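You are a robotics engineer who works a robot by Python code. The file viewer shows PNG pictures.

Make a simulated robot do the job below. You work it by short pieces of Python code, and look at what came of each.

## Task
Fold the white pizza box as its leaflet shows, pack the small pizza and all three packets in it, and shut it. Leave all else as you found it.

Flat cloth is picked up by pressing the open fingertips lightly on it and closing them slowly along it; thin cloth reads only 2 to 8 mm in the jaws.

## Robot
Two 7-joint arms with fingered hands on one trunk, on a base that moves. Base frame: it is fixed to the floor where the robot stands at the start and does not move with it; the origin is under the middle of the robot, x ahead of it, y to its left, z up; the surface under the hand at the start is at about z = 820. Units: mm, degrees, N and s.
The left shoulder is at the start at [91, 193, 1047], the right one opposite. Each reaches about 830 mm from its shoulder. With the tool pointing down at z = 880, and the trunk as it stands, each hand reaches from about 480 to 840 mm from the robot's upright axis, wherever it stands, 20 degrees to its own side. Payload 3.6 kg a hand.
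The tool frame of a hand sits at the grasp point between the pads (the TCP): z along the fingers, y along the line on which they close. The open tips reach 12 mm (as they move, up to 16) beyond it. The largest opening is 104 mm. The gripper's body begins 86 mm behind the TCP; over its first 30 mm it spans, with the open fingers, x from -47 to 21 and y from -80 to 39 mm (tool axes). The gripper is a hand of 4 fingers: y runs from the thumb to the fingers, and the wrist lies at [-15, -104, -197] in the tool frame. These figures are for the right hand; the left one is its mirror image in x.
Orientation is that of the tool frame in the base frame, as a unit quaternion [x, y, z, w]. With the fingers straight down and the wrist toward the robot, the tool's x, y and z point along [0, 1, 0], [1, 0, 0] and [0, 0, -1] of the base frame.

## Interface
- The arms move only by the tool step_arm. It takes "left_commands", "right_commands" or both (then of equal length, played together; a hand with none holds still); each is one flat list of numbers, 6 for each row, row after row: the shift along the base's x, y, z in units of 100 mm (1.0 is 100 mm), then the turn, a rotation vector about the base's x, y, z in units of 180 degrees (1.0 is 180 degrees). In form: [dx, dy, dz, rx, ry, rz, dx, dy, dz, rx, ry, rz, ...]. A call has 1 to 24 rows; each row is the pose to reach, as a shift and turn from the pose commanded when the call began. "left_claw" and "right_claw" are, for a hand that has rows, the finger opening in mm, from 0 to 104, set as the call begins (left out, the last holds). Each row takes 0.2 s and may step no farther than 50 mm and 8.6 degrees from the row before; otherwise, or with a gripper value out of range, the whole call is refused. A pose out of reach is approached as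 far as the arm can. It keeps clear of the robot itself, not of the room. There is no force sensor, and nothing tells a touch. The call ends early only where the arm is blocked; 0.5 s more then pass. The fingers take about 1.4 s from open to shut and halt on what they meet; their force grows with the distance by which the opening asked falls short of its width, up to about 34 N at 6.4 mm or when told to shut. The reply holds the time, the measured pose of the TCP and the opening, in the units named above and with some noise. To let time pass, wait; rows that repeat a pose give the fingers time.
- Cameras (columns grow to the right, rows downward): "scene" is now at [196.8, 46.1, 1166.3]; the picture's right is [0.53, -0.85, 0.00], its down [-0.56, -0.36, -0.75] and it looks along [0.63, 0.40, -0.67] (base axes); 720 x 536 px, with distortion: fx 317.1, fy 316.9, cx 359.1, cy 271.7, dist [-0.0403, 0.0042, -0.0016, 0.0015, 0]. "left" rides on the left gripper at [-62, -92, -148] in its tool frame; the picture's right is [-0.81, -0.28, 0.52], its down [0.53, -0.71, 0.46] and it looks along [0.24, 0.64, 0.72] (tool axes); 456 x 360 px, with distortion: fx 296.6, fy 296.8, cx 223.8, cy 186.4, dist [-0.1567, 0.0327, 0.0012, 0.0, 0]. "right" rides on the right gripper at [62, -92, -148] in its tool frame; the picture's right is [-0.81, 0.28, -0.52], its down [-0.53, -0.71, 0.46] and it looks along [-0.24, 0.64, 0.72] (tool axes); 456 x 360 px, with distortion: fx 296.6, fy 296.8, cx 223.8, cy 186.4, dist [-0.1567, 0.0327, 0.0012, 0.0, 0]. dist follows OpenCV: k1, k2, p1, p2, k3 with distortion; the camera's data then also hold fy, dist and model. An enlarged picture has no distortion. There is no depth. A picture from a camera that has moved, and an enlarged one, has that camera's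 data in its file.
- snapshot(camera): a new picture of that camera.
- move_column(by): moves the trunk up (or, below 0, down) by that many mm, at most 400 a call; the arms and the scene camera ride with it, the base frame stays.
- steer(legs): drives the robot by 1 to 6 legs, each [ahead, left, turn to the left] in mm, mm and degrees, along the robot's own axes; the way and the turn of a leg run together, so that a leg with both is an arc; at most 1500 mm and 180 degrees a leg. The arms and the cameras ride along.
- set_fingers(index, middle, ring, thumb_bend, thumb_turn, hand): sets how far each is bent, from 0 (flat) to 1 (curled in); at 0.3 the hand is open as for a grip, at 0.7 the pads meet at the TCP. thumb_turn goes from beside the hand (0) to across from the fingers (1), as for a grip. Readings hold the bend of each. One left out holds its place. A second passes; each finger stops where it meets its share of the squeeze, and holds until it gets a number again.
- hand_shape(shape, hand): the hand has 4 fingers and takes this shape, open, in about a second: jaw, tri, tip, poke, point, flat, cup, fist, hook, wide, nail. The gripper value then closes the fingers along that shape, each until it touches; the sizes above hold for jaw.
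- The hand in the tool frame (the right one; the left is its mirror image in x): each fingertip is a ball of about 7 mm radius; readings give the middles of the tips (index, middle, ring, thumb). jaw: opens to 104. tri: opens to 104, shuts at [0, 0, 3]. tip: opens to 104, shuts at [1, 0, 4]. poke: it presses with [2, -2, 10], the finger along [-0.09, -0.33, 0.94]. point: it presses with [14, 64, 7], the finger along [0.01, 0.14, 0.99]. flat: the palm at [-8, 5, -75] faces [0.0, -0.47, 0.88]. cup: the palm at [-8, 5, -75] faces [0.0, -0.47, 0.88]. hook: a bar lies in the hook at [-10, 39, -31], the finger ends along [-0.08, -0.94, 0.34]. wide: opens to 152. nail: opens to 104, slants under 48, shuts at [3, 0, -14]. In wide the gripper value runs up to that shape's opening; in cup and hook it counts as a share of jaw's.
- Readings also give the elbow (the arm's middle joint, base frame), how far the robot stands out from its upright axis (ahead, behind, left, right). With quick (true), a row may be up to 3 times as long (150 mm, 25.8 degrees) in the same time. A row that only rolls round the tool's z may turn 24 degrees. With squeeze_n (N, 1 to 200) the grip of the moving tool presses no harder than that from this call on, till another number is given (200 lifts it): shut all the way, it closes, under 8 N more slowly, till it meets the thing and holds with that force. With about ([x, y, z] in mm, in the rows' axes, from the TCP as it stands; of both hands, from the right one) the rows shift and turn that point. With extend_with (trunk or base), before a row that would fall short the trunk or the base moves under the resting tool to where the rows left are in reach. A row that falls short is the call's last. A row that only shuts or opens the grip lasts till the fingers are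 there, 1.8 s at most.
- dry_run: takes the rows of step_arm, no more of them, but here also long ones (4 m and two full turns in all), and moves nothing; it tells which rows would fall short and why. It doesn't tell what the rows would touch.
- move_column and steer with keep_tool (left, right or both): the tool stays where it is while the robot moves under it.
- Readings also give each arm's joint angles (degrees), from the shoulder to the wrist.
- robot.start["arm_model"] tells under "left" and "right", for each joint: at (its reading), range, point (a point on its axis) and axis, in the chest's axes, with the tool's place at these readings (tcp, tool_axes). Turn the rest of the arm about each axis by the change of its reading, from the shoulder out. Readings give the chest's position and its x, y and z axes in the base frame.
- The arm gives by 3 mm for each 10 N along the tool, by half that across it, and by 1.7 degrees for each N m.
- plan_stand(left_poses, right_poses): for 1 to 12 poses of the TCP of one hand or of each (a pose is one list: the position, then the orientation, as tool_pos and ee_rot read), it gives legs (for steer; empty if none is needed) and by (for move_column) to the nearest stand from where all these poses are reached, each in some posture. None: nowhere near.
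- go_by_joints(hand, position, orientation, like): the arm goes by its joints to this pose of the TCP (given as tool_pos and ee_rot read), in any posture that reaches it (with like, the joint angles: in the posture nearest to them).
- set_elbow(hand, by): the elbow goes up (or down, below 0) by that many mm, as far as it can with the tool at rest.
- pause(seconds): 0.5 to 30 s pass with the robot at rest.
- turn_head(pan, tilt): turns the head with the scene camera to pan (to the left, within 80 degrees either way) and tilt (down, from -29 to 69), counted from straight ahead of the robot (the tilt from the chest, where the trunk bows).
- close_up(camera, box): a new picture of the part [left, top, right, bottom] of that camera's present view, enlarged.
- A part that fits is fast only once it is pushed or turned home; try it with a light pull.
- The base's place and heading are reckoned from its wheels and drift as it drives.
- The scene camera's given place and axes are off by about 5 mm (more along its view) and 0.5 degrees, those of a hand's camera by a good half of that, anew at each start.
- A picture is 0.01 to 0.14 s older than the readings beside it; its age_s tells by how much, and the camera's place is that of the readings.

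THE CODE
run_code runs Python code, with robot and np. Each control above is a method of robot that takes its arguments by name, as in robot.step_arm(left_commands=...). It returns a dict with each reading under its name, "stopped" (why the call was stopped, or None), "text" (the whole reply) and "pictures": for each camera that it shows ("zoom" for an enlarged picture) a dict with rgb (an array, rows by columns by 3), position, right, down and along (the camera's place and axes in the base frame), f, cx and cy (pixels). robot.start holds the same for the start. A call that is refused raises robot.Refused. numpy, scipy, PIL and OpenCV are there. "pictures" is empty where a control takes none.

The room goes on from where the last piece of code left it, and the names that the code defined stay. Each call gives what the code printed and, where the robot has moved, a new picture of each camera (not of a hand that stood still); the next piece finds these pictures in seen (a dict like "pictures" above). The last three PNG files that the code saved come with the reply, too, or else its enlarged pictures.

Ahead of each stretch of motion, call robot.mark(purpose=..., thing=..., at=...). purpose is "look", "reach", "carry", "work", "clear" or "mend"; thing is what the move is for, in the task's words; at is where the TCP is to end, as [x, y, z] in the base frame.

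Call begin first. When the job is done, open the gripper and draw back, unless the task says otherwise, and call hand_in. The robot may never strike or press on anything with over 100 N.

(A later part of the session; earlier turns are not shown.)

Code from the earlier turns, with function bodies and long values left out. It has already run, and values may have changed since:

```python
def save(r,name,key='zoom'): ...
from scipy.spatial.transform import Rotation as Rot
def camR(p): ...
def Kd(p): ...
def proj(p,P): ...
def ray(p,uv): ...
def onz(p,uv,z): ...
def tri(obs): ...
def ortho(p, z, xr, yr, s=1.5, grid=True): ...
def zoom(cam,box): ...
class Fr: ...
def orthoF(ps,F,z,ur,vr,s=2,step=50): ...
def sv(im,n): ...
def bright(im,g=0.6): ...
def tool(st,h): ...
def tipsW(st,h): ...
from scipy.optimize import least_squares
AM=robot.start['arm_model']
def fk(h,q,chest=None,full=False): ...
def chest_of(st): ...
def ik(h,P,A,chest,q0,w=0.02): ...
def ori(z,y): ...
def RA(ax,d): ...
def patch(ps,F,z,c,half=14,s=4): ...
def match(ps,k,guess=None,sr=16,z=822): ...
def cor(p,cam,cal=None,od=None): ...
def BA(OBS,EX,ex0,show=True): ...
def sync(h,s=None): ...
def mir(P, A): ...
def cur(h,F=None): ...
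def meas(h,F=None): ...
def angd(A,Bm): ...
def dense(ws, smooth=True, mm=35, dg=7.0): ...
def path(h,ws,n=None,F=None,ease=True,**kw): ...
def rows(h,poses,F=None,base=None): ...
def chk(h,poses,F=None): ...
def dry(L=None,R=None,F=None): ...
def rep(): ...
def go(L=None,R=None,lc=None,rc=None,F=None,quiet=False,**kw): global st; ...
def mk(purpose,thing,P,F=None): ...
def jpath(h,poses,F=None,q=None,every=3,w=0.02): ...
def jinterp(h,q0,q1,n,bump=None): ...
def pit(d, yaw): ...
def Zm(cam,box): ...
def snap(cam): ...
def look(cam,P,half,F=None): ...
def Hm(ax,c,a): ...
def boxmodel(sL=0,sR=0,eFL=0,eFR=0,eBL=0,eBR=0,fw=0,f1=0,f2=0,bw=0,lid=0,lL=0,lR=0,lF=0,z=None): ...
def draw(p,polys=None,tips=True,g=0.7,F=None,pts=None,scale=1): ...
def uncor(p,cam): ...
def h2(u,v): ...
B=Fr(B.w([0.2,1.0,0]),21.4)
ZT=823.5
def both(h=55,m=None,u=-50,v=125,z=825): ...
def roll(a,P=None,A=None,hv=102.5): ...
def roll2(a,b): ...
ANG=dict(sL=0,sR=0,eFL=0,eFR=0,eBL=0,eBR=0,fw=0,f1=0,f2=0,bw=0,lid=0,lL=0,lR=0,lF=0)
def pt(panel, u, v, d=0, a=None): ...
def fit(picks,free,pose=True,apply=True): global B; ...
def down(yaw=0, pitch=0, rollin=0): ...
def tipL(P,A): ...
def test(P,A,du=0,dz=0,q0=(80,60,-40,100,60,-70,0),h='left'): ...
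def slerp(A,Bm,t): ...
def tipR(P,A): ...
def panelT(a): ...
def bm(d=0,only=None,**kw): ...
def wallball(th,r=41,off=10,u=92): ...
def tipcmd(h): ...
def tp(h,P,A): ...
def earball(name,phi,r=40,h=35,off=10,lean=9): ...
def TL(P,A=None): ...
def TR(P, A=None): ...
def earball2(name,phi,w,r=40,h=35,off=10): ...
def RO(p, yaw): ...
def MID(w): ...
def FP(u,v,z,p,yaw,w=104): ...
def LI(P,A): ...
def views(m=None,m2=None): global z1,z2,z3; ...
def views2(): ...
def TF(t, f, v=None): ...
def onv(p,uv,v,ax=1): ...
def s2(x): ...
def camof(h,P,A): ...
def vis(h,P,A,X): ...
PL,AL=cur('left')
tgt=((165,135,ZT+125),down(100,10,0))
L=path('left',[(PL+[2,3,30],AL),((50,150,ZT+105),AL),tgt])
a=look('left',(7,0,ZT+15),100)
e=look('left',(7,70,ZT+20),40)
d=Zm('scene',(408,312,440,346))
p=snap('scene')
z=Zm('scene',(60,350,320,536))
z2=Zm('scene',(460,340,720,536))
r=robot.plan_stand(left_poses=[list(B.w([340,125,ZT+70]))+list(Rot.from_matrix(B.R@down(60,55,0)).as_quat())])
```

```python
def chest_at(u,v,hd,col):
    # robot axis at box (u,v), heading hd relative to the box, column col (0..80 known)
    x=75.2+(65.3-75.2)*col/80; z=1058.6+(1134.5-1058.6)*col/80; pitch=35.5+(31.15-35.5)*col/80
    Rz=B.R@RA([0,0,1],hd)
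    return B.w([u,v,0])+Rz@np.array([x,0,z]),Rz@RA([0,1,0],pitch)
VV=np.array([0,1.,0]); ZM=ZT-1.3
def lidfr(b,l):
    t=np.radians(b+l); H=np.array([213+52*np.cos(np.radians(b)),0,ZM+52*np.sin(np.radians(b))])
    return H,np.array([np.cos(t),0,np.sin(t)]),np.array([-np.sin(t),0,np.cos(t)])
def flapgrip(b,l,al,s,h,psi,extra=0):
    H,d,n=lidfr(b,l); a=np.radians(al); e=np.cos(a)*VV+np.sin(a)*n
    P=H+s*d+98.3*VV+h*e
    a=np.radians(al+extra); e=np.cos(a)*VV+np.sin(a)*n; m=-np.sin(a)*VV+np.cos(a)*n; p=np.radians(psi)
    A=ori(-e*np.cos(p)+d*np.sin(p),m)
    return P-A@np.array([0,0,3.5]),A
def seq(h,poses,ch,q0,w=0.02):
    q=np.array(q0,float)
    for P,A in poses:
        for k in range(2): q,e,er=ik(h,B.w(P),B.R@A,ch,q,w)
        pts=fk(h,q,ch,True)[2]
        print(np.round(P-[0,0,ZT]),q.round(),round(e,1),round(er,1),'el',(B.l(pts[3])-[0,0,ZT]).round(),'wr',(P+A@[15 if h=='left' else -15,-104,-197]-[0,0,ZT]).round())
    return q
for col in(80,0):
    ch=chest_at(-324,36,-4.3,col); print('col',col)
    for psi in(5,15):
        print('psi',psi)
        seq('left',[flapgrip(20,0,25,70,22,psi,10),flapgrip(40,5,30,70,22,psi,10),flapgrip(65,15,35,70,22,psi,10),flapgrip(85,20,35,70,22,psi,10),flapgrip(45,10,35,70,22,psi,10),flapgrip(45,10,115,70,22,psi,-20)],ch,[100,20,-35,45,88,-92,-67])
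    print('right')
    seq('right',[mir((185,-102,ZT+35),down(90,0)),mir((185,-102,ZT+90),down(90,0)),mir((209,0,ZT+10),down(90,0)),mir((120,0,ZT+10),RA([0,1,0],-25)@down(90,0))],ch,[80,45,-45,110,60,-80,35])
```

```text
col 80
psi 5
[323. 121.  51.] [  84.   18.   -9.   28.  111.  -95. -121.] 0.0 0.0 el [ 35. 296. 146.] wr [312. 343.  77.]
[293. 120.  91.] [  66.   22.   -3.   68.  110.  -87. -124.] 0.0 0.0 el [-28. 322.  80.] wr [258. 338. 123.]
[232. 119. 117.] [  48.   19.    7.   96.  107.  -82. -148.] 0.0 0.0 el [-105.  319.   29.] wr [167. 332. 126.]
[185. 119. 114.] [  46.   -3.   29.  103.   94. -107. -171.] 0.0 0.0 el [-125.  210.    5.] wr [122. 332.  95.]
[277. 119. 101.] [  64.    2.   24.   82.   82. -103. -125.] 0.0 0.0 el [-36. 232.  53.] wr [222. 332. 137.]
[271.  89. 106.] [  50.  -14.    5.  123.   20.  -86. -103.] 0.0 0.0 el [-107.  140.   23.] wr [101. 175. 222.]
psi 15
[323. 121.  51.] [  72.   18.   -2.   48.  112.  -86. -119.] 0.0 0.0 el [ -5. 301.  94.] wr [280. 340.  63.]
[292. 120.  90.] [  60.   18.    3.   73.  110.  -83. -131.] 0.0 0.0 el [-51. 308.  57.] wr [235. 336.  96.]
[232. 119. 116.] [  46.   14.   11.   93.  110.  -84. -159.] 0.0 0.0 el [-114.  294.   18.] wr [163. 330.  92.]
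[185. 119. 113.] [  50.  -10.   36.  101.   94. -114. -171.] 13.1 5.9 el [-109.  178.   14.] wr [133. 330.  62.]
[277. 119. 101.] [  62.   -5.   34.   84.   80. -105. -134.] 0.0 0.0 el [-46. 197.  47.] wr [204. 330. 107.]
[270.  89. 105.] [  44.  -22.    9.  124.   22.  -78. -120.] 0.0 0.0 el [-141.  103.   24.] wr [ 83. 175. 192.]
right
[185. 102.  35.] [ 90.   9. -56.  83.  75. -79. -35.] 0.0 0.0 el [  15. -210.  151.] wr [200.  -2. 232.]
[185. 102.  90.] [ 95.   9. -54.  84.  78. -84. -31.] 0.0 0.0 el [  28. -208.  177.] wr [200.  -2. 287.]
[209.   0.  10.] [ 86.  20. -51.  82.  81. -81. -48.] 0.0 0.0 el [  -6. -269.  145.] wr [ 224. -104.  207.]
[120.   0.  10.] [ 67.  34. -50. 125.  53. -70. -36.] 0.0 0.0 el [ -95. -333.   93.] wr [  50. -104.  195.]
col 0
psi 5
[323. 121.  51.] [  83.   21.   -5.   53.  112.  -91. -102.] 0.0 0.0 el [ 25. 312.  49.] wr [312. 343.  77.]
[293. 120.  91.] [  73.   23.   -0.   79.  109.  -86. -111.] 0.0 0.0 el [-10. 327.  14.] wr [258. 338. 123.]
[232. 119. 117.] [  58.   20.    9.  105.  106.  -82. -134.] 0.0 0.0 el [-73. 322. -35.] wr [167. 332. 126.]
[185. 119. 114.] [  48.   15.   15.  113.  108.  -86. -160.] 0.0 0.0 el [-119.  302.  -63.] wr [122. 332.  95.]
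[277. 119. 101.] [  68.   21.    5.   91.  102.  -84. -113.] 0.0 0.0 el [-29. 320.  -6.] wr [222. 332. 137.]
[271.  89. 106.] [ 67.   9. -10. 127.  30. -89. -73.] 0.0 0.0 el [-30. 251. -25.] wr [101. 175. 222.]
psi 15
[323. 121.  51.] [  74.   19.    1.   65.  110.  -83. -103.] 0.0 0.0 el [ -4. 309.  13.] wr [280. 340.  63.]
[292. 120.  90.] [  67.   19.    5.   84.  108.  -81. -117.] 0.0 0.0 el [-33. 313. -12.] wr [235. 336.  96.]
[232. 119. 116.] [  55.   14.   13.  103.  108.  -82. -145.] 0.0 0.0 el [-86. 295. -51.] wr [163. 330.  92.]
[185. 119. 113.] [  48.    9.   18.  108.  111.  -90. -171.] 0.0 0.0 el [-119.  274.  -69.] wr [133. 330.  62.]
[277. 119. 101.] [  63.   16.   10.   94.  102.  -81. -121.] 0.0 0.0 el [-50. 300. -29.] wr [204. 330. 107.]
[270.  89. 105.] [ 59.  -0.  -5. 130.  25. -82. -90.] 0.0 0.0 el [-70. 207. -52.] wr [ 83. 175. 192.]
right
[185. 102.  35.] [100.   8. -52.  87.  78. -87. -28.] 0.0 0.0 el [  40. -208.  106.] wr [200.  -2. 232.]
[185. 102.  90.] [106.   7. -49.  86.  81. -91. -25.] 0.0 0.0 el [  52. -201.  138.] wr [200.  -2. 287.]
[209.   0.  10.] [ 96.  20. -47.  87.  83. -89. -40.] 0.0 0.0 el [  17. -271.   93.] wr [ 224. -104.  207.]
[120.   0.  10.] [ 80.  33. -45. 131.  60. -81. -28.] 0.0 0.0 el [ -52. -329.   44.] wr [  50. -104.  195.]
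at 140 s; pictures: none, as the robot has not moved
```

```python
def ike(h,P,A,ch,q0,ez):
    rg=np.array(AM[h]['range']); q0=np.clip(np.array(q0,float),rg[:,0]+2.1,rg[:,1]-2.1)
    def f(q):
        p,a,pts=fk(h,q,ch,True); return np.r_[p-B.w(P),Rot.from_matrix(a@(B.R@A).T).as_rotvec()*200,(q-q0)*0.002,(pts[3][2]-ZT-ez)*0.02]
    r=least_squares(f,q0,bounds=(rg[:,0]+2,rg[:,1]-2),max_nfev=100)
    return r.x,np.linalg.norm(r.fun[:3]),B.l(fk(h,r.x,ch,True)[2][3])-[0,0,ZT]
K=[flapgrip(20,0,25,70,22,10,10),flapgrip(40,5,30,70,22,10,10),flapgrip(72,15,35,70,22,10,10),flapgrip(40,10,35,70,22,10,10),flapgrip(40,10,115,70,22,10,-25)]
for u,v,col in((-324,36,80),(-314,36,140),(-314,100,140)):
    ch=chest_at(u,v,-4.3,col); print(u,v,col)
    for P,A in K:
        o=[]
        for ez in(100,160,220):
            q,e,el=ike('left',P,A,ch,[80,25,-15,60,105,-90,-125],ez); o.append(f'{q.round().astype(int)} {e:.0f} {el.round().astype(int)}')
        print(' | '.join(o))
```

```text
-324 36 80
[  77   13   10   40   96  -96 -118] 0 [ 16 280 112] | [  87   33  -59   40  162  -78 -132] 0 [ 20 350 157] | [  87   33  -59   40  162  -78 -132] 0 [ 20 350 157]
[  66   34  -23   71  132  -71 -136] 0 [-41 374 100] | [  79   47  -55   71  162  -62 -151] 0 [-28 418 159] | [  80   47  -55   71  162  -62 -151] 0 [-28 418 159]
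[  44   33   -6   97  127  -67 -170] 0 [-129  384   51] | [  44   33   -7   97  127  -67 -170] 0 [-129  384   51] | [  44   33   -7   97  127  -67 -170] 0 [-129  384   51]
[  63   38  -24   80  132  -63 -137] 0 [-59 393 100] | [  76   50  -53   80  159  -53 -153] 0 [-45 434 159] | [  78   51  -57   80  162  -53 -156] 0 [-43 437 167]
[ 63  39 -34 119  40 -51 -56] 0 [-60 394 100] | [ 77  50 -53 119  37 -42 -39] 0 [-41 431 159] | [ 95  55 -76 119  29 -34 -21] 0 [-24 446 219]
-314 36 140
[  82   16   -7   12  109  -95 -138] 2 [ 43 285 207] | [  83   16  -11   12  113  -95 -138] 2 [ 44 285 208] | [  83   17  -17   11  118  -95 -139] 2 [ 44 284 210]
[  60   10   15   62   95  -96 -135] 0 [-36 271 113] | [  64   35  -34   62  142  -71 -149] 0 [-37 375 160] | [  73   42  -56   62  162  -66 -158] 0 [-24 399 194]
[  49   -9   37   89   83 -113 -168] 0 [-95 182  76] | [  49   -9   37   89   83 -113 -168] 0 [-95 182  76] | [  49   -9   37   89   83 -113 -168] 0 [-95 182  76]
[  53   16    6   73  102  -85 -137] 0 [-63 297 100] | [  60   40  -34   73  142  -62 -151] 0 [-56 397 160] | [  70   47  -56   73  162  -57 -163] 0 [-41 420 199]
[ 46  28 -23 115  39 -51 -73] 0 [-101  349  100] | [ 58  43 -43 115  34 -40 -51] 0 [-70 409 159] | [ 75  51 -65 115  24 -32 -29] 0 [-42 436 219]
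-314 100 140
[  76    8    7   27   95  -91 -130] 0 [ 26 314 172] | [  76    8    5   27   97  -90 -131] 0 [ 26 315 173] | [  82   20  -61   27  162  -79 -140] 0 [ 35 352 195]
[  58    6    8   66   95  -87 -134] 0 [-42 311 105] | [  67   33  -43   66  145  -61 -150] 0 [-26 425 159] | [  74   38  -59   66  162  -58 -159] 0 [-13 442 188]
[  47  -16   33   93   77 -109 -170] 0 [-107  204   80] | [  47  -17   33   93   77 -109 -170] 0 [-107  204   80] | [  47  -17   33   93   77 -109 -170] 0 [-107  203   80]
[  53   17   -8   76  107  -72 -136] 0 [-64 361 100] | [  64   37  -44   76  144  -52 -152] 0 [-41 444 160] | [  73   42  -61   76  162  -48 -163] 0 [-25 462 193]
[ 52  22 -33 113  27 -52 -63] 0 [-75 380 100] | [ 66  36 -54 113  23 -43 -39] 0 [-34 435 159] | [ 82  42 -75 113  15 -38 -17] 0 [ -2 458 219]
at 140 s; pictures: none, as the robot has not moved
```

```python
mk('look','room between base and table',meas('left')[0])
st=robot.turn_head(pan=0,tilt=58)
p=snap('scene'); print(B.l(p['position']),B.R.T@p['along'])
sv(bright(p['rgb'],0.7),'a.png')
```

```text
[-333.6   31.6 1225.2] [ 0.5 -0.  -0.8]
at 142 s; pictures: scene, a.png
```

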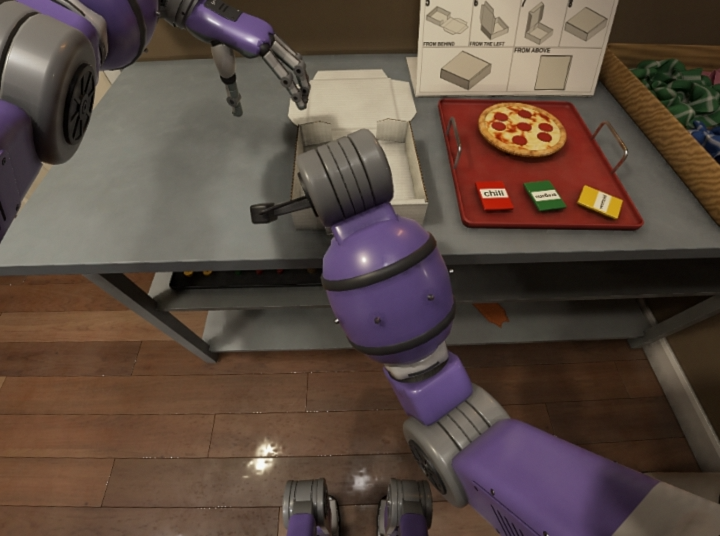

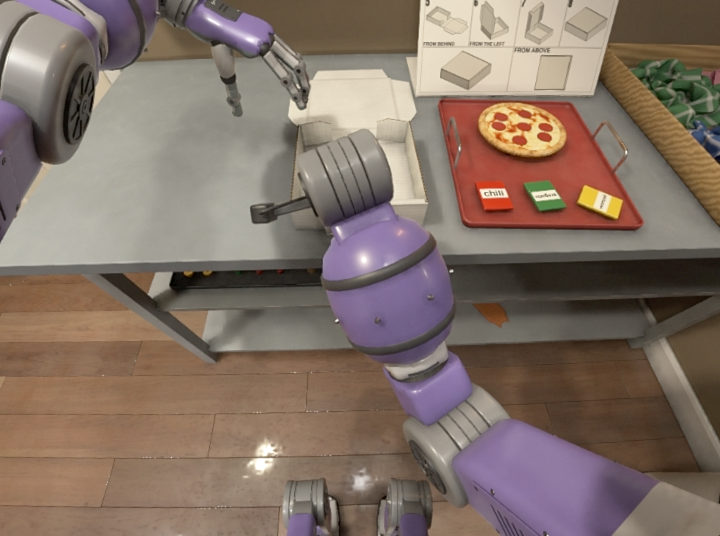

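```python
print(B.l(onz(p,np.array([[305,480]]),400)[0]).round(),B.l(onz(p,np.array([[305,480]]),100)[0]).round())
K=[flapgrip(20,0,25,70,22,10,10),flapgrip(40,5,30,70,22,10,10),flapgrip(72,15,35,70,22,10,10),flapgrip(40,10,35,70,22,10,10),flapgrip(40,10,115,70,22,10,-25)]
for u,v,col in((-280,20,160),(-260,20,180),(-260,-40,180),(-260,20,220)):
    ch=chest_at(u,v,-4.3,col); print(u,v,col)
    for P,A in K:
        o=[]
        for ez in(100,160,220):
            q,e,el=ike('left',P,A,ch,[80,25,-15,60,105,-90,-125],ez); o.append(f'{q.round().astype(int)} {e:.0f} {el.round().astype(int)}')
        print(' | '.join(o))
```

```text
[-354.  153.  400.] [-361.  198.  100.]
-280 20 160
[  68   14   14   32   93 -100 -130] 0 [ 34 270 171] | [  68   14   12   32   95  -99 -130] 0 [ 34 272 171] | [  76   30  -58   32  162  -84 -141] 0 [ 39 325 203]
[  52   10   18   68   95  -98 -135] 0 [-32 257 114] | [  54   36  -26   68  138  -73 -148] 0 [-37 369 160] | [  65   46  -53   68  162  -66 -161] 0 [-20 402 204]
[  41   -7   37   92   89 -113 -169] 0 [-94 181  81] | [  41   -7   37   92   89 -113 -169] 0 [-94 181  81] | [  41   -7   37   92   89 -113 -169] 0 [-94 181  81]
[  47   11   15   78   97  -92 -137] 0 [-58 265 101] | [  50   40  -26   78  138  -64 -151] 0 [-58 387 160] | [  62   50  -52   78  162  -57 -165] 0 [-37 421 210]
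[ 35  25 -16 120  39 -52 -79] 0 [-114  328  100] | [ 45  43 -35 120  33 -39 -55] 0 [-79 401 160] | [ 62  54 -57 120  21 -32 -31] 0 [-46 433 219]
-260 20 180
[  63   13   16   36   93 -100 -130] 0 [ 36 268 173] | [  63   13   14   36   94 -100 -130] 0 [ 35 270 173] | [  71   32  -57   36  162  -83 -143] 0 [ 43 333 211]
[  48    9   20   70   95  -99 -137] 0 [-30 253 123] | [  47   33  -19   70  132  -75 -148] 0 [-38 359 160] | [  60   46  -52   70  162  -66 -163] 0 [-15 406 215]
[  36   -6   36   94   90 -112 -170] 3 [-97 183  95] | [  36   -6   36   94   90 -113 -170] 3 [-97 183  95] | [  36   -7   36   94   90 -113 -170] 3 [-97 182  95]
[  43    7   20   79   93  -96 -138] 0 [-53 248 111] | [  43   36  -19   79  132  -67 -150] 0 [-60 376 160] | [  56   50  -50   79  161  -57 -167] 0 [-34 423 219]
[ 27  18 -10 121  39 -54 -89] 0 [-131  295  100] | [ 37  40 -31 121  32 -39 -60] 0 [-88 392 159] | [ 52  53 -52 121  18 -32 -33] 0 [-48 431 219]
-260 -40 180
[  73   23   -8   13  113 -103 -142] 1 [ 66 249 225] | [  74   24  -15   12  120 -103 -143] 1 [ 67 249 226] | [  75   25  -23   11  127 -102 -143] 1 [ 68 248 228]
[  51   13   25   62   94 -107 -139] 0 [-17 220 137] | [  48   32   -6   62  126  -88 -146] 0 [-36 297 160] | [  58   48  -46   62  160  -76 -162] 0 [-21 354 219]
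[  36    3   37   88   98 -113 -170] 3 [-94 176  96] | [  36    3   37   88   98 -113 -170] 3 [-94 176  96] | [  36    3   37   88   98 -113 -170] 3 [-94 176  96]
[  46   11   27   73   93 -103 -140] 0 [-40 211 122] | [  42   36   -8   73  129  -78 -150] 0 [-63 318 160] | [  52   52  -41   73  158  -67 -165] 0 [-46 371 219]
[  24   18    2  121   51  -59 -100] 0 [-146  241  100] | [ 27  42 -15 121  49 -39 -79] 0 [-125  345  160] | [ 37  56 -34 121  38 -26 -55] 0 [-94 392 219]
-260 20 220
[  70   17  -11   12  114  -96 -147] 5 [ 62 277 248] | [  70   17  -13   11  116  -96 -147] 5 [ 62 276 249] | [  70   18  -15   11  118  -96 -147] 5 [ 63 276 249]
[  48    9   19   59   93 -100 -146] 0 [-25 255 167] | [  47   10   18   59   95  -99 -146] 0 [-26 259 167] | [  53   37  -39   59  149  -74 -162] 0 [-20 368 219]
[  32   -3   32   90   90 -109 -170] 13 [-110  199  130] | [  32   -3   32   90   90 -109 -170] 13 [-110  199  130] | [  32   -3   32   90   90 -109 -170] 13 [-110  199  130]
[  42    7   20   70   91  -96 -147] 0 [-52 247 153] | [  40   18    4   70  108  -84 -149] 0 [-62 298 160] | [  48   41  -37   70  148  -64 -165] 0 [-43 388 219]
[  22    0    2  115   41  -60 -112] 0 [-159  206  123] | [ 27  29 -21 115  38 -39 -80] 0 [-125  345  160] | [ 40  46 -43 115  22 -28 -47] 0 [-77 409 219]
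at 142 s; pictures: none, as the robot has not moved
```

```python
ch=chest_at(-513.6,50,-4.3,140)
q0=np.array(st['right_joint angles'])
PR,AR=meas('right')
q0,e,er=ik('right',B.w(PR+[0,0,60]),B.R@AR,ch,q0); print(q0.round(),e,er)
AW=mir((0,0,0),down(90,0))[1]
for tg in[(-55,110,ZT+150),(-55,60,ZT+150)]:
    q1,e,er=ik('right',B.w(tg),B.R@AW,ch,[70,20,-50,95,70,-80,-35]); print(q1.round(),e,er)
    for t in np.linspace(0,1,9):
        P,A,pts=fk('right',q0+(q1-q0)*t,ch,True); print(round(t,2),(B.l(P)-[0,0,ZT]).round(),(B.l(P+A@[62,-92,-148])-[0,0,ZT]).round(),(B.l(pts[3])-[0,0,ZT]).round())
```

```text
[  47.  -15.  -28.  110.  163.   92. -167.] 0.0005640001149322371 0.0004917557294671219
[ 85.  10. -49.  97.  73. -90. -25.] 0.0016589159047294432 0.0007179501053629232
0.0 [ 8. 55. 80.] [-104.  107.  217.] [-323.  -65.   86.]
0.12 [ 92.  48. 174.] [-64. 110. 252.] [-301.  -82.   93.]
0.25 [123.  65. 291.] [-55. 115. 293.] [-280.  -99.  102.]
0.38 [ 98. 112. 388.] [-73. 122. 318.] [-259. -116.  114.]
0.5 [ 37. 178. 426.] [-100.  122.  316.] [-241. -133.  128.]
0.62 [-26. 233. 393.] [-120.  105.  298.] [-224. -150.  145.]
0.75 [-64. 246. 309.] [-126.   74.  283.] [-208. -167.  163.]
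0.88 [-69. 203. 214.] [-123.   40.  284.] [-195. -184.  183.]
1.0 [-55. 110. 150.] [-117.   18.  298.] [-185. -201.  205.]
[ 83.  17. -46. 101.  77. -91. -27.] 0.001685735034634992 0.00047601225722659126
0.0 [ 8. 55. 80.] [-104.  107.  217.] [-323.  -65.   86.]
0.12 [ 93.  41. 173.] [-64. 104. 249.] [-301.  -86.   91.]
0.25 [124.  51. 288.] [-54. 102. 288.] [-281. -108.   99.]
0.38 [100.  92. 383.] [-70. 104. 312.] [-262. -131.  111.]
0.5 [ 42. 152. 421.] [-96.  98. 310.] [-244. -153.  125.]
0.62 [-18. 201. 388.] [-115.   76.  292.] [-229. -175.  141.]
0.75 [-56. 209. 305.] [-122.   38.  278.] [-215. -197.  160.]
0.88 [-63. 159. 212.] [-121.   -3.  281.] [-205. -219.  180.]
1.0 [-55.  60. 150.] [-117.  -32.  298.] [-197. -240.  202.]
at 142 s; pictures: none, as the robot has not moved
```

```python
mk('clear','front wall',meas('right')[0]+[0,0,60])
st=robot.move_column(by=60); sync('left'); sync('right'); print(st['stopped']); rep()
print(np.array([B.l(t) for t in tipsW(st,'right')]).round(1))
AG=flapgrip(0,0,25,70,22,3,10)[1]
tgt=((96,235,ZT+85),AG)
L=path('left',[tgt]); dry(L); jpath('left',L)
print(B.l(np.array(st['chest position'])),st['chest axes'])
```

```text
None
left P [ 148.7  138.8 1051.4] err [0. 0. 0.] 0.0 w 93.9 q [ 116   10  -22   12   70 -101  -92] el [-115.  255. 1207.]
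right P [  7.3  56.  901.9] err [0. 0. 0.] 0.0 w 29.3 q [  47  -14  -28  109  164   92 -165] el [-325.  -68.  910.]
[[ 28.1  63.6 900.4]
 [ 29.5  46.5 899.6]
 [ 31.   31.3 904.3]
 [-14.8  53.3 896.2]]
left hand would fall short: row 6, 7, 8 (row 6: the arm is stretched; short by 6.0 mm and 2.0 degrees; the last pose is in reach with the trunk moved by -150.0 mm; with extend_with the robot looks for a place from which the rows are in reach)
left fingertips at the last pose, as now bent (base frame): [[361.0, 528.0, 950.0], [376.0, 535.0, 951.0], [389.0, 544.0, 954.0], [340.0, 587.0, 863.0]]
0 [ 105.   14.  -17.   29.   74. -103.  -86.] 0.0 0.0 [-120.  284. 1151.]
3 [  90.   20.   -6.   33.   85. -103.  -91.] 0.0 0.0 [-145.  323. 1082.]
6 [  88.   23.    1.   11.   92. -106. -109.] 5.4 1.7 [-154.  343. 1076.]
7 [  85.   24.    4.   11.   95. -106. -111.] 10.0 3.1 [-163.  349. 1061.]
[-458.8   46.5 1195.3] [[0.8369, 0.3117, -0.45], [-0.349, 0.9371, -0.0001], [0.4217, 0.1571, 0.893]]
at 143 s; pictures: scene, right, left
```

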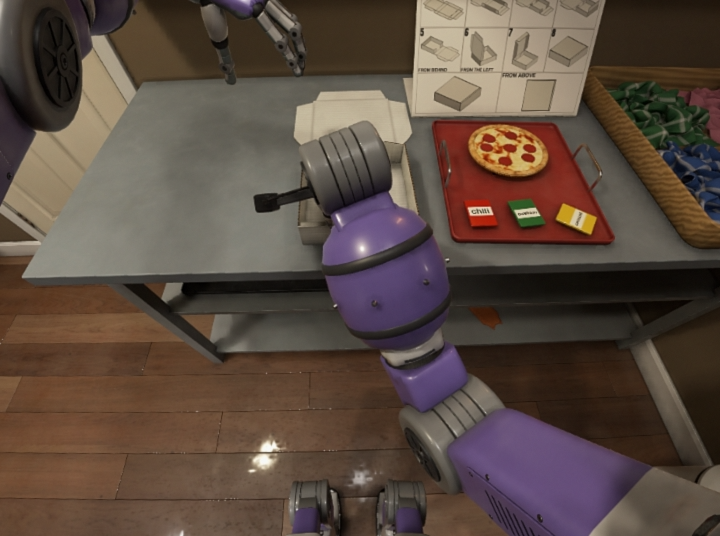

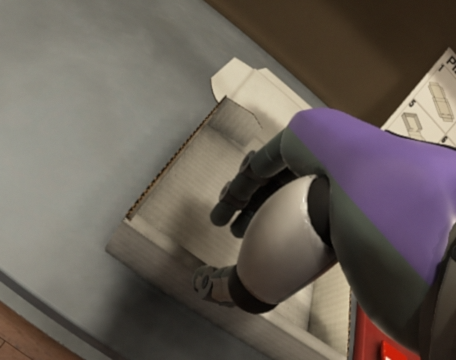

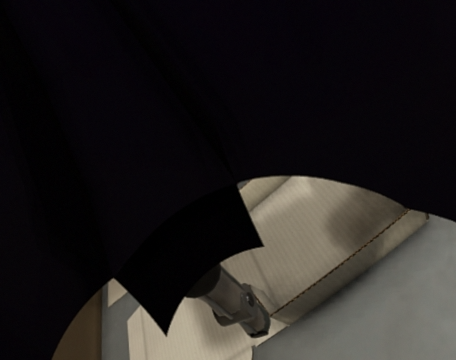

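```python
tgt=((68,215,ZT+100),AG)
L=path('left',[tgt])
r=robot.dry_run(left_commands=rows('left',L)); print(r['text'][:300])
if 'short' not in r['text']:
    mk('reach',"lid's left flap",tgt[0])
    go(L,None,lc=50)
    P=np.array([-65,-30,ZT+150.])
    q1,e,er=ik('right',B.w(P),B.R@AW,chest_of(st),[80,20,-46,100,77,-90,-27]); print(q1.round(),e)
    mk('reach','left side wall of the box',P)
    st=robot.go_by_joints(hand='right',position=[float(a) for a in B.w(P)],orientation=[float(a) for a in Rot.from_matrix(B.R@AW).as_quat()],like=[float(a) for a in q1])
    print(st['stopped']); sync('right'); rep()
```

```text
every row is in reach
left fingertips at the last pose, as now bent (base frame): [[344.0, 498.0, 965.0], [359.0, 506.0, 966.0], [372.0, 515.0, 969.0], [323.0, 557.0, 878.0]]
left P [ 69.  216.8 926.1] err [1.  1.8 2.6] 0.5 w 49.6 q [  72   23    7   36  101 -106  -97] el [-197.  345. 1008.]
right P [  7.1  54.7 902.8] err [-0.1 -1.3  0.9] 0.1 w 29.3 q [  47  -13  -28  109  164   92 -165] el [-325.  -70.  910.]
[ 78.  30. -39. 106.  85. -93. -34.] 0.001600885578843541
None
left P [ 68.6 216.9 925.7] err [0.6 1.9 2.2] 0.5 w 49.6 q [  72   23    7   36  101 -106  -96] el [-196.  347. 1003.]
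right P [-64.8 -29.3 972.3] err [0. 0. 0.] 0.0 w 29.3 q [ 78  31 -40 107  85 -92 -34] el [-235. -310. 1029.]
at 152 s; pictures: scene, right, left
```

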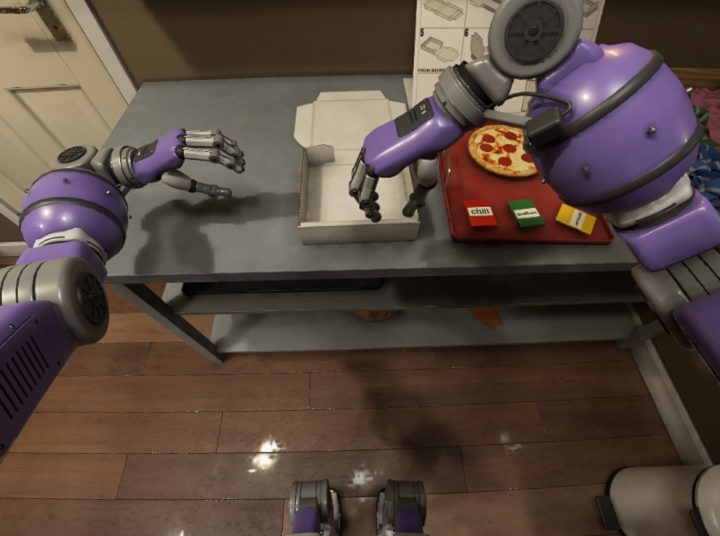

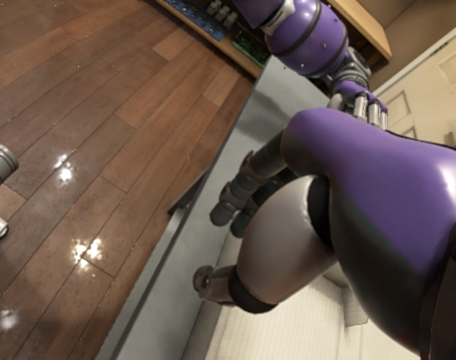

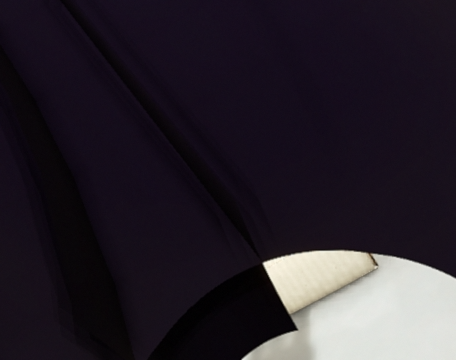

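```python
ANG.update(f1=80,f2=100,fw=90)
z=Zm('scene',(270,85,450,250)); sv(draw(z,bm(),tips=False,scale=1.5),'a.png')
sv(draw(z,None,tips=False,scale=1.5),'b.png')
p=snap('scene'); print('bin',B.l(onz(p,np.array([[600,510]]),30)[0]).round(),B.l(onz(p,np.array([[615,480]]),30)[0]).round())
```

```text
bin [-547. -742.   30.] [-470. -832.   30.]
at 152 s; pictures: a.png, b.png
```

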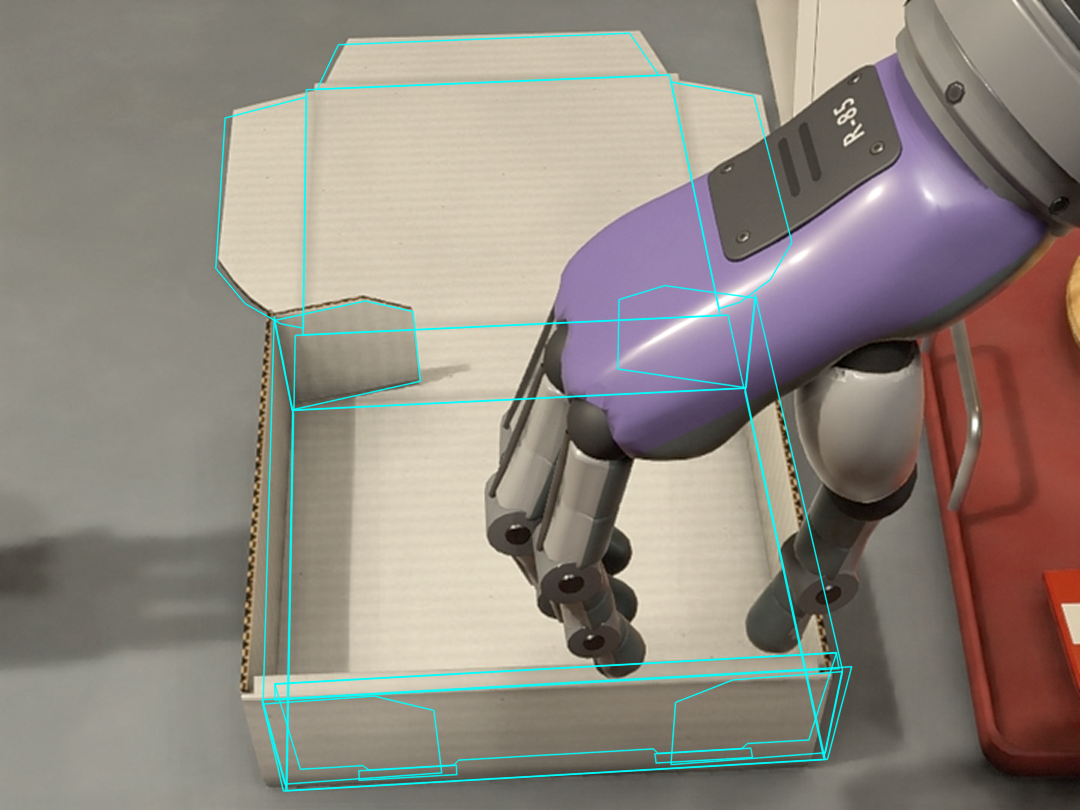

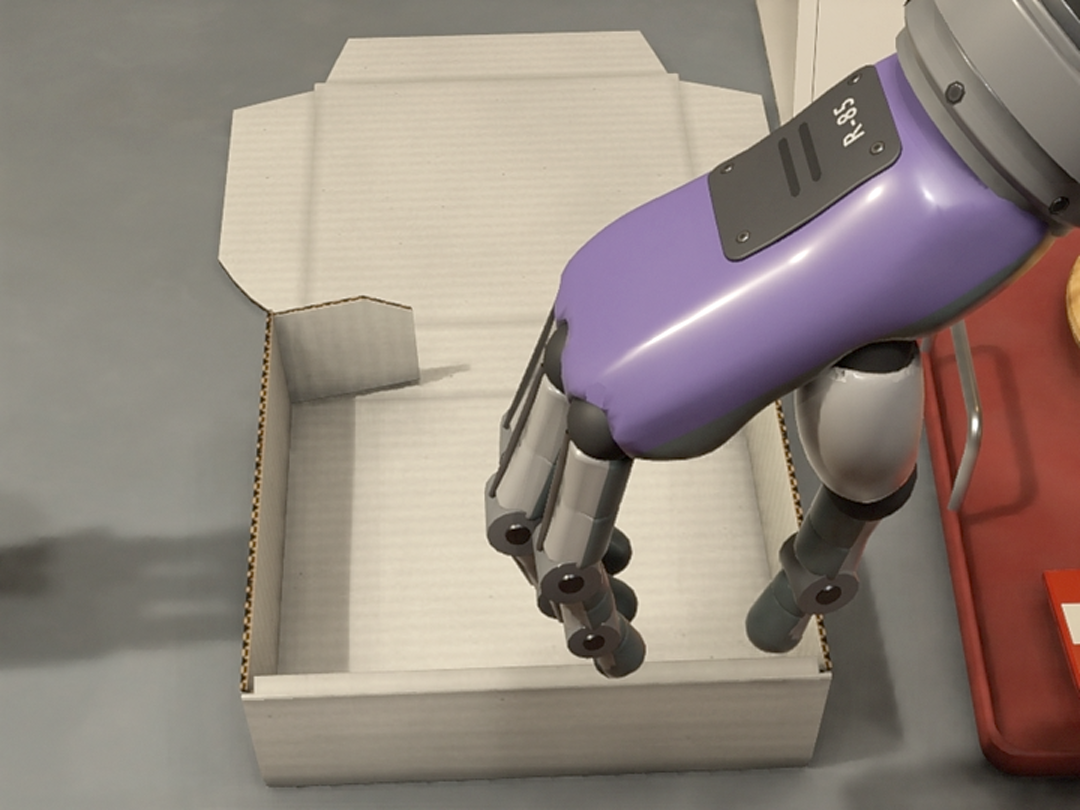

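```python
mk('reach','lid of the box',cur('right')[0]+[249,-24,0])
st=robot.steer(legs=[[250,-5,0]]); print(st['stopped'],st['robot x, y, heading'])
st=robot.hand_shape(shape='tip',hand='right'); sync('left'); sync('right'); rep()
print(st['right_fingertips'],st['right_bend'])
p=snap('scene'); sv(draw(p,bm(),tips=True,scale=1.5),'a.png')
```

```text
None [107.8, 222.1, 20.9]
left P [315.4 197.  924.2] err [0. 0. 0.] 0.0 w 49.6 q [  72   23    7   36  101 -106  -96] el [  51.  325. 1005.]
right P [181.5 -49.6 973.2] err [0. 0. 0.] 0.0 w 91.3 q [ 78  31 -40 106  85 -92 -34] el [  10. -325. 1030.]
[[0.8, 57.9, 2.1], [-8.8, -3.6, -44.5], [-25.0, -6.2, -51.4], [0.5, -58.5, 1.7]] [0.31, 0.91, 0.93, 0.34, 0.98]
at 155 s; pictures: scene, right, left, a.png
```

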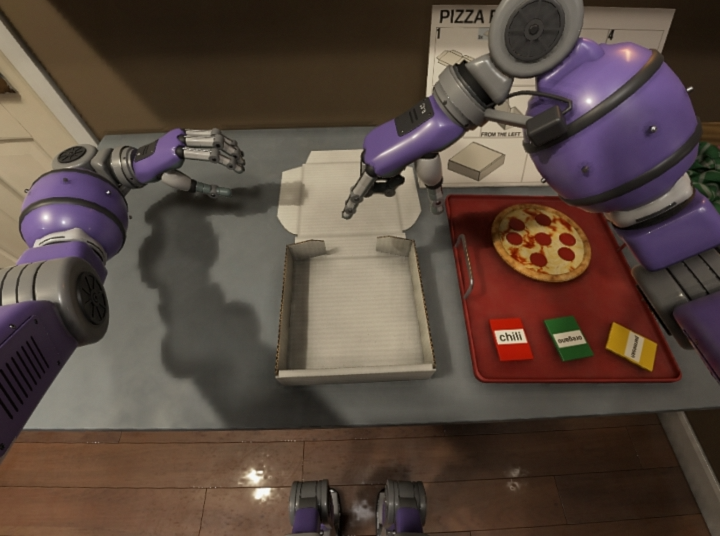

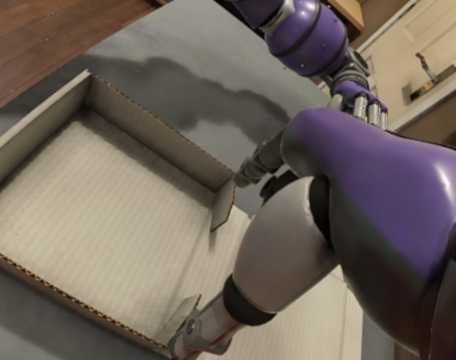

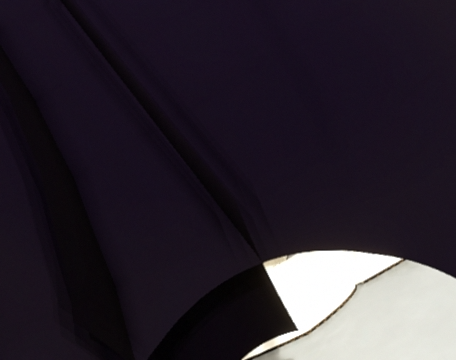

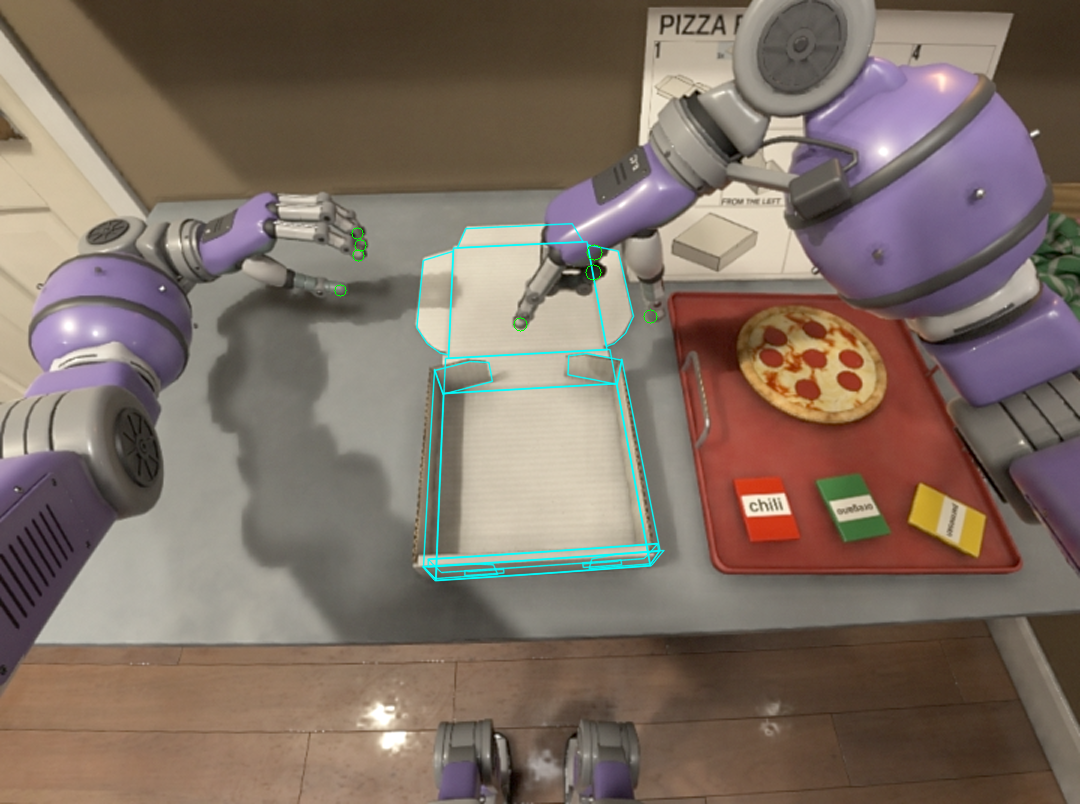

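```python
z1=Zm('scene',(255,225,475,389)); sv(draw(z1,None,tips=False,scale=1.5),'a.png')
z2=Zm('scene',(262,140,432,266)); sv(draw(z2,None,tips=False,scale=1.5),'b.png')
z3=Zm('right',(0,60,300,297)); sv(draw(z3,None,tips=False,scale=2,g=0.55),'c.png')
```

```text
at 158 s; pictures: a.png, b.png, c.png
```

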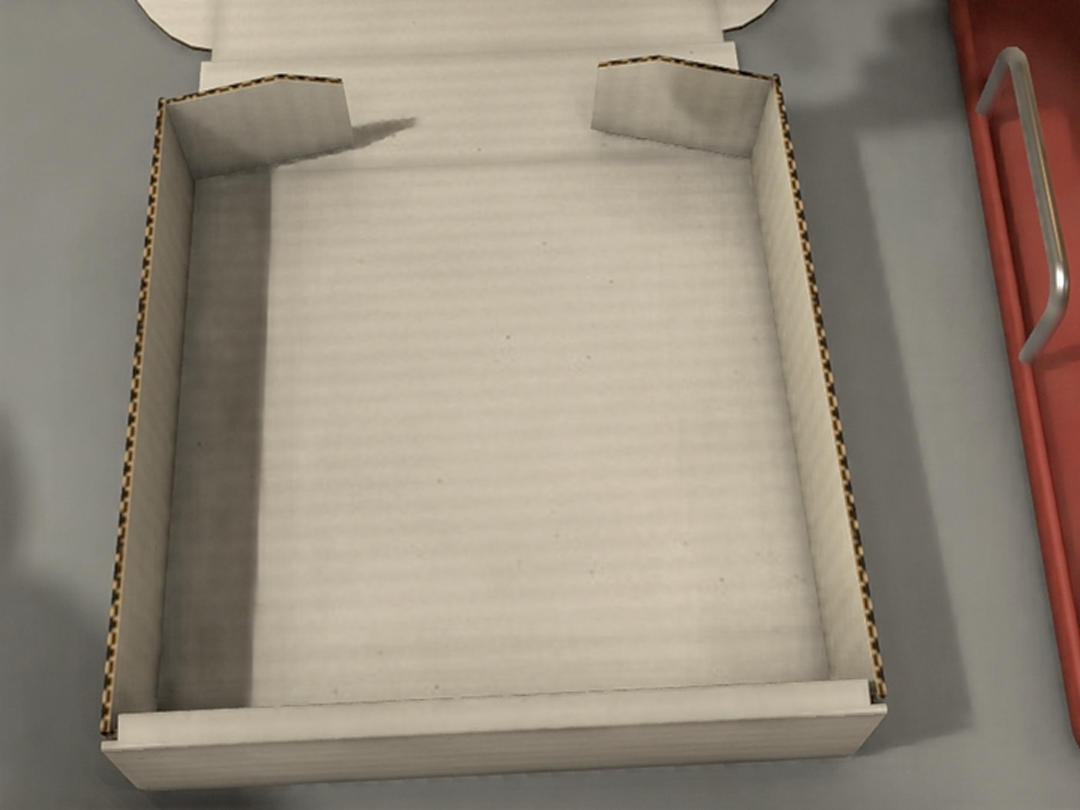

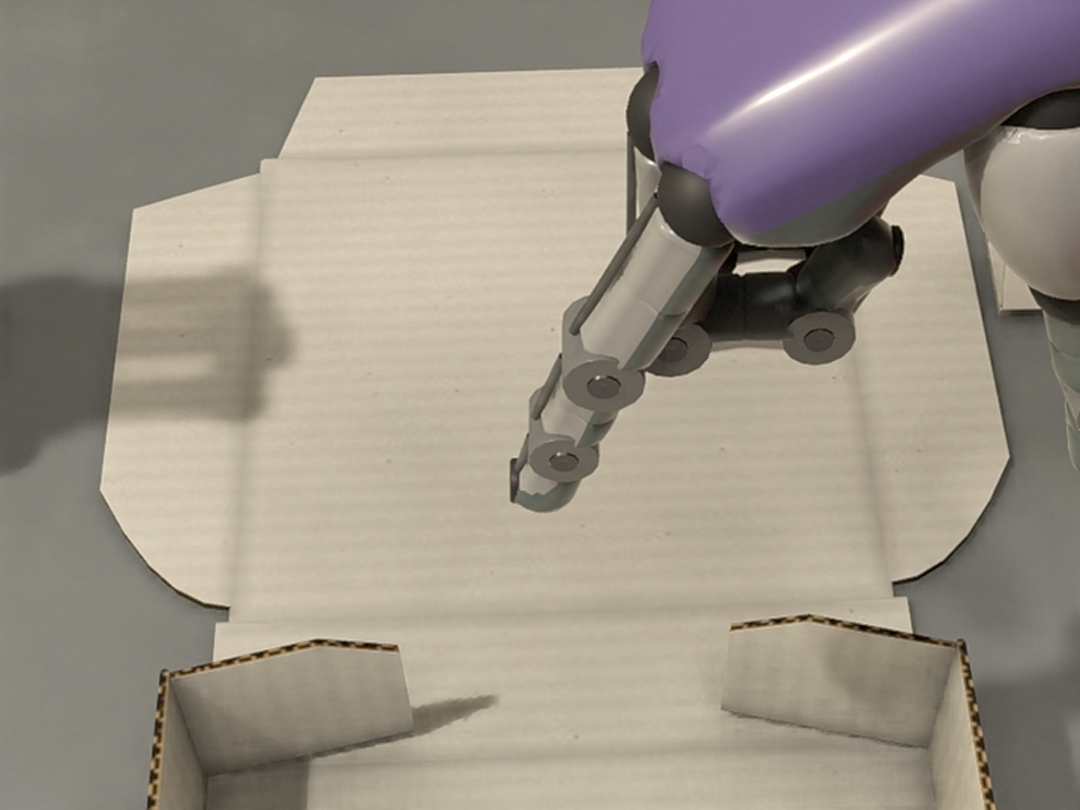

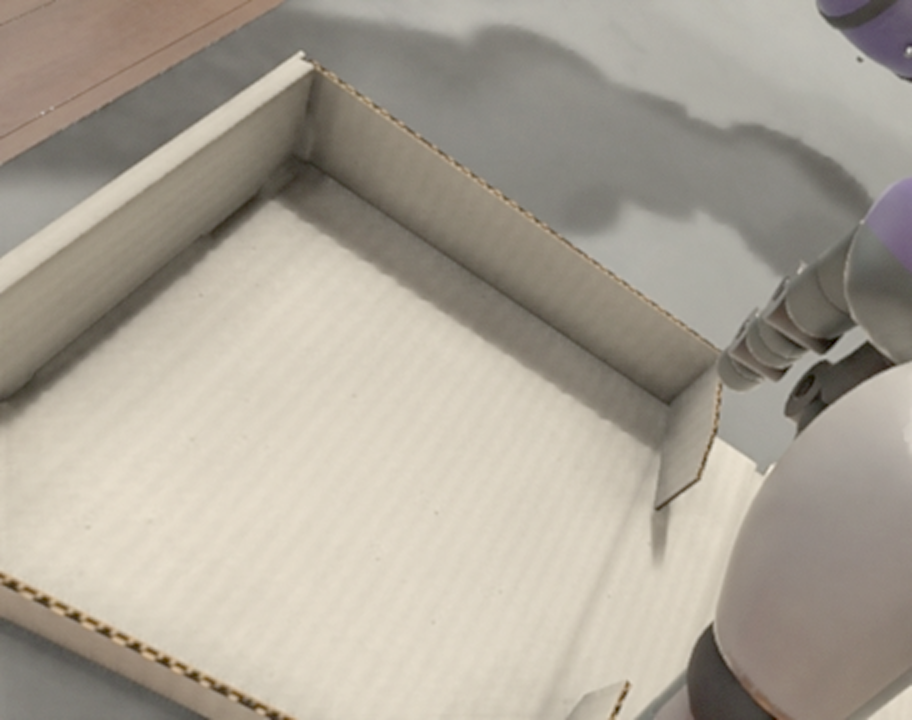

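```python
def s15(x): return (np.array(x,float)-0.25)/1.5
picks=[(z1,s15((161,99)),('sL',210.5,153.5,1.5)),(z1,s15((777,75)),('sR',210.5,-153.5,1.5)),(z1,s15((105,733)),('sL',1,153.5,1.5)),(z1,s15((883,695)),('sR',1,-153.5,1.5)),
(z1,s15((201,62)),('bw',265,102)),(z1,s15((735,42)),('bw',265,-102)),(z1,s15((342,81)),('eBL',270,142,1.5)),(z1,s15((599,66)),('eBR',270,-142,1.5)),(z1,s15((352,146)),('eBL',270,105.3,0)),(z1,s15((592,128)),('eBR',270,-105.3,0)),
(z2,s15((316,78)),('lF',512,81)),(z2,s15((133,209)),('lL',445.5,141)),(z2,s15((101,489)),('lL',318,141)),(z2,s15((1010,457)),('lR',318,-141)),(z2,s15((955,183)),('lR',445.5,-141)),
(z3,s2((310,62)),('sL',1,153.5,1.5)),(z3,s2((720,352)),('sL',210.5,153.5,1.5)),(z3,s2((755,463)),('bw',265,102)),(z3,s2((657,508)),('eBL',270,105.3,1.5))]
fit(picks,['sL','sR','eBL','eBR'])
print(B.ang,B.o); rep()
a=look('right',(7,56,ZT+3),30); sv(draw(a,None,tips=False,scale=2,g=0.5),'a.png')
zp=Zm('scene',(475,190,605,287)); sv(draw(zp,None,tips=False,scale=1.5),'b.png')
zk=Zm('scene',(470,270,670,400)); sv(draw(zk,None,tips=False,scale=1.5),'c.png')
```

```text
shift [ 2.7  9.7 -1.5] {'sL': np.float64(91.2), 'sR': np.float64(89.0), 'eBL': np.float64(77.8), 'eBR': np.float64(77.7)} res [2.3 1.2 1.5 0.2 1.4 1.1 1.4 0.7 1.8 0.6 1.2 1.3 1.  0.3 0.5 5.3 1.1 2.3 3. ]
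22.974141162651907 [359.9 316.8   0. ]
left P [307.8 195.2 924.2] err [0. 0. 0.] 0.0 w 49.6 q [  72   23    7   36  101 -106  -96] el [  41.  316. 1005.]
right P [180.3 -54.7 973.2] err [0. 0. 0.] 0.0 w 91.3 q [ 78  31 -40 106  85 -92 -34] el [  16. -335. 1030.]
at 162 s; pictures: a.png, b.png, c.png
```

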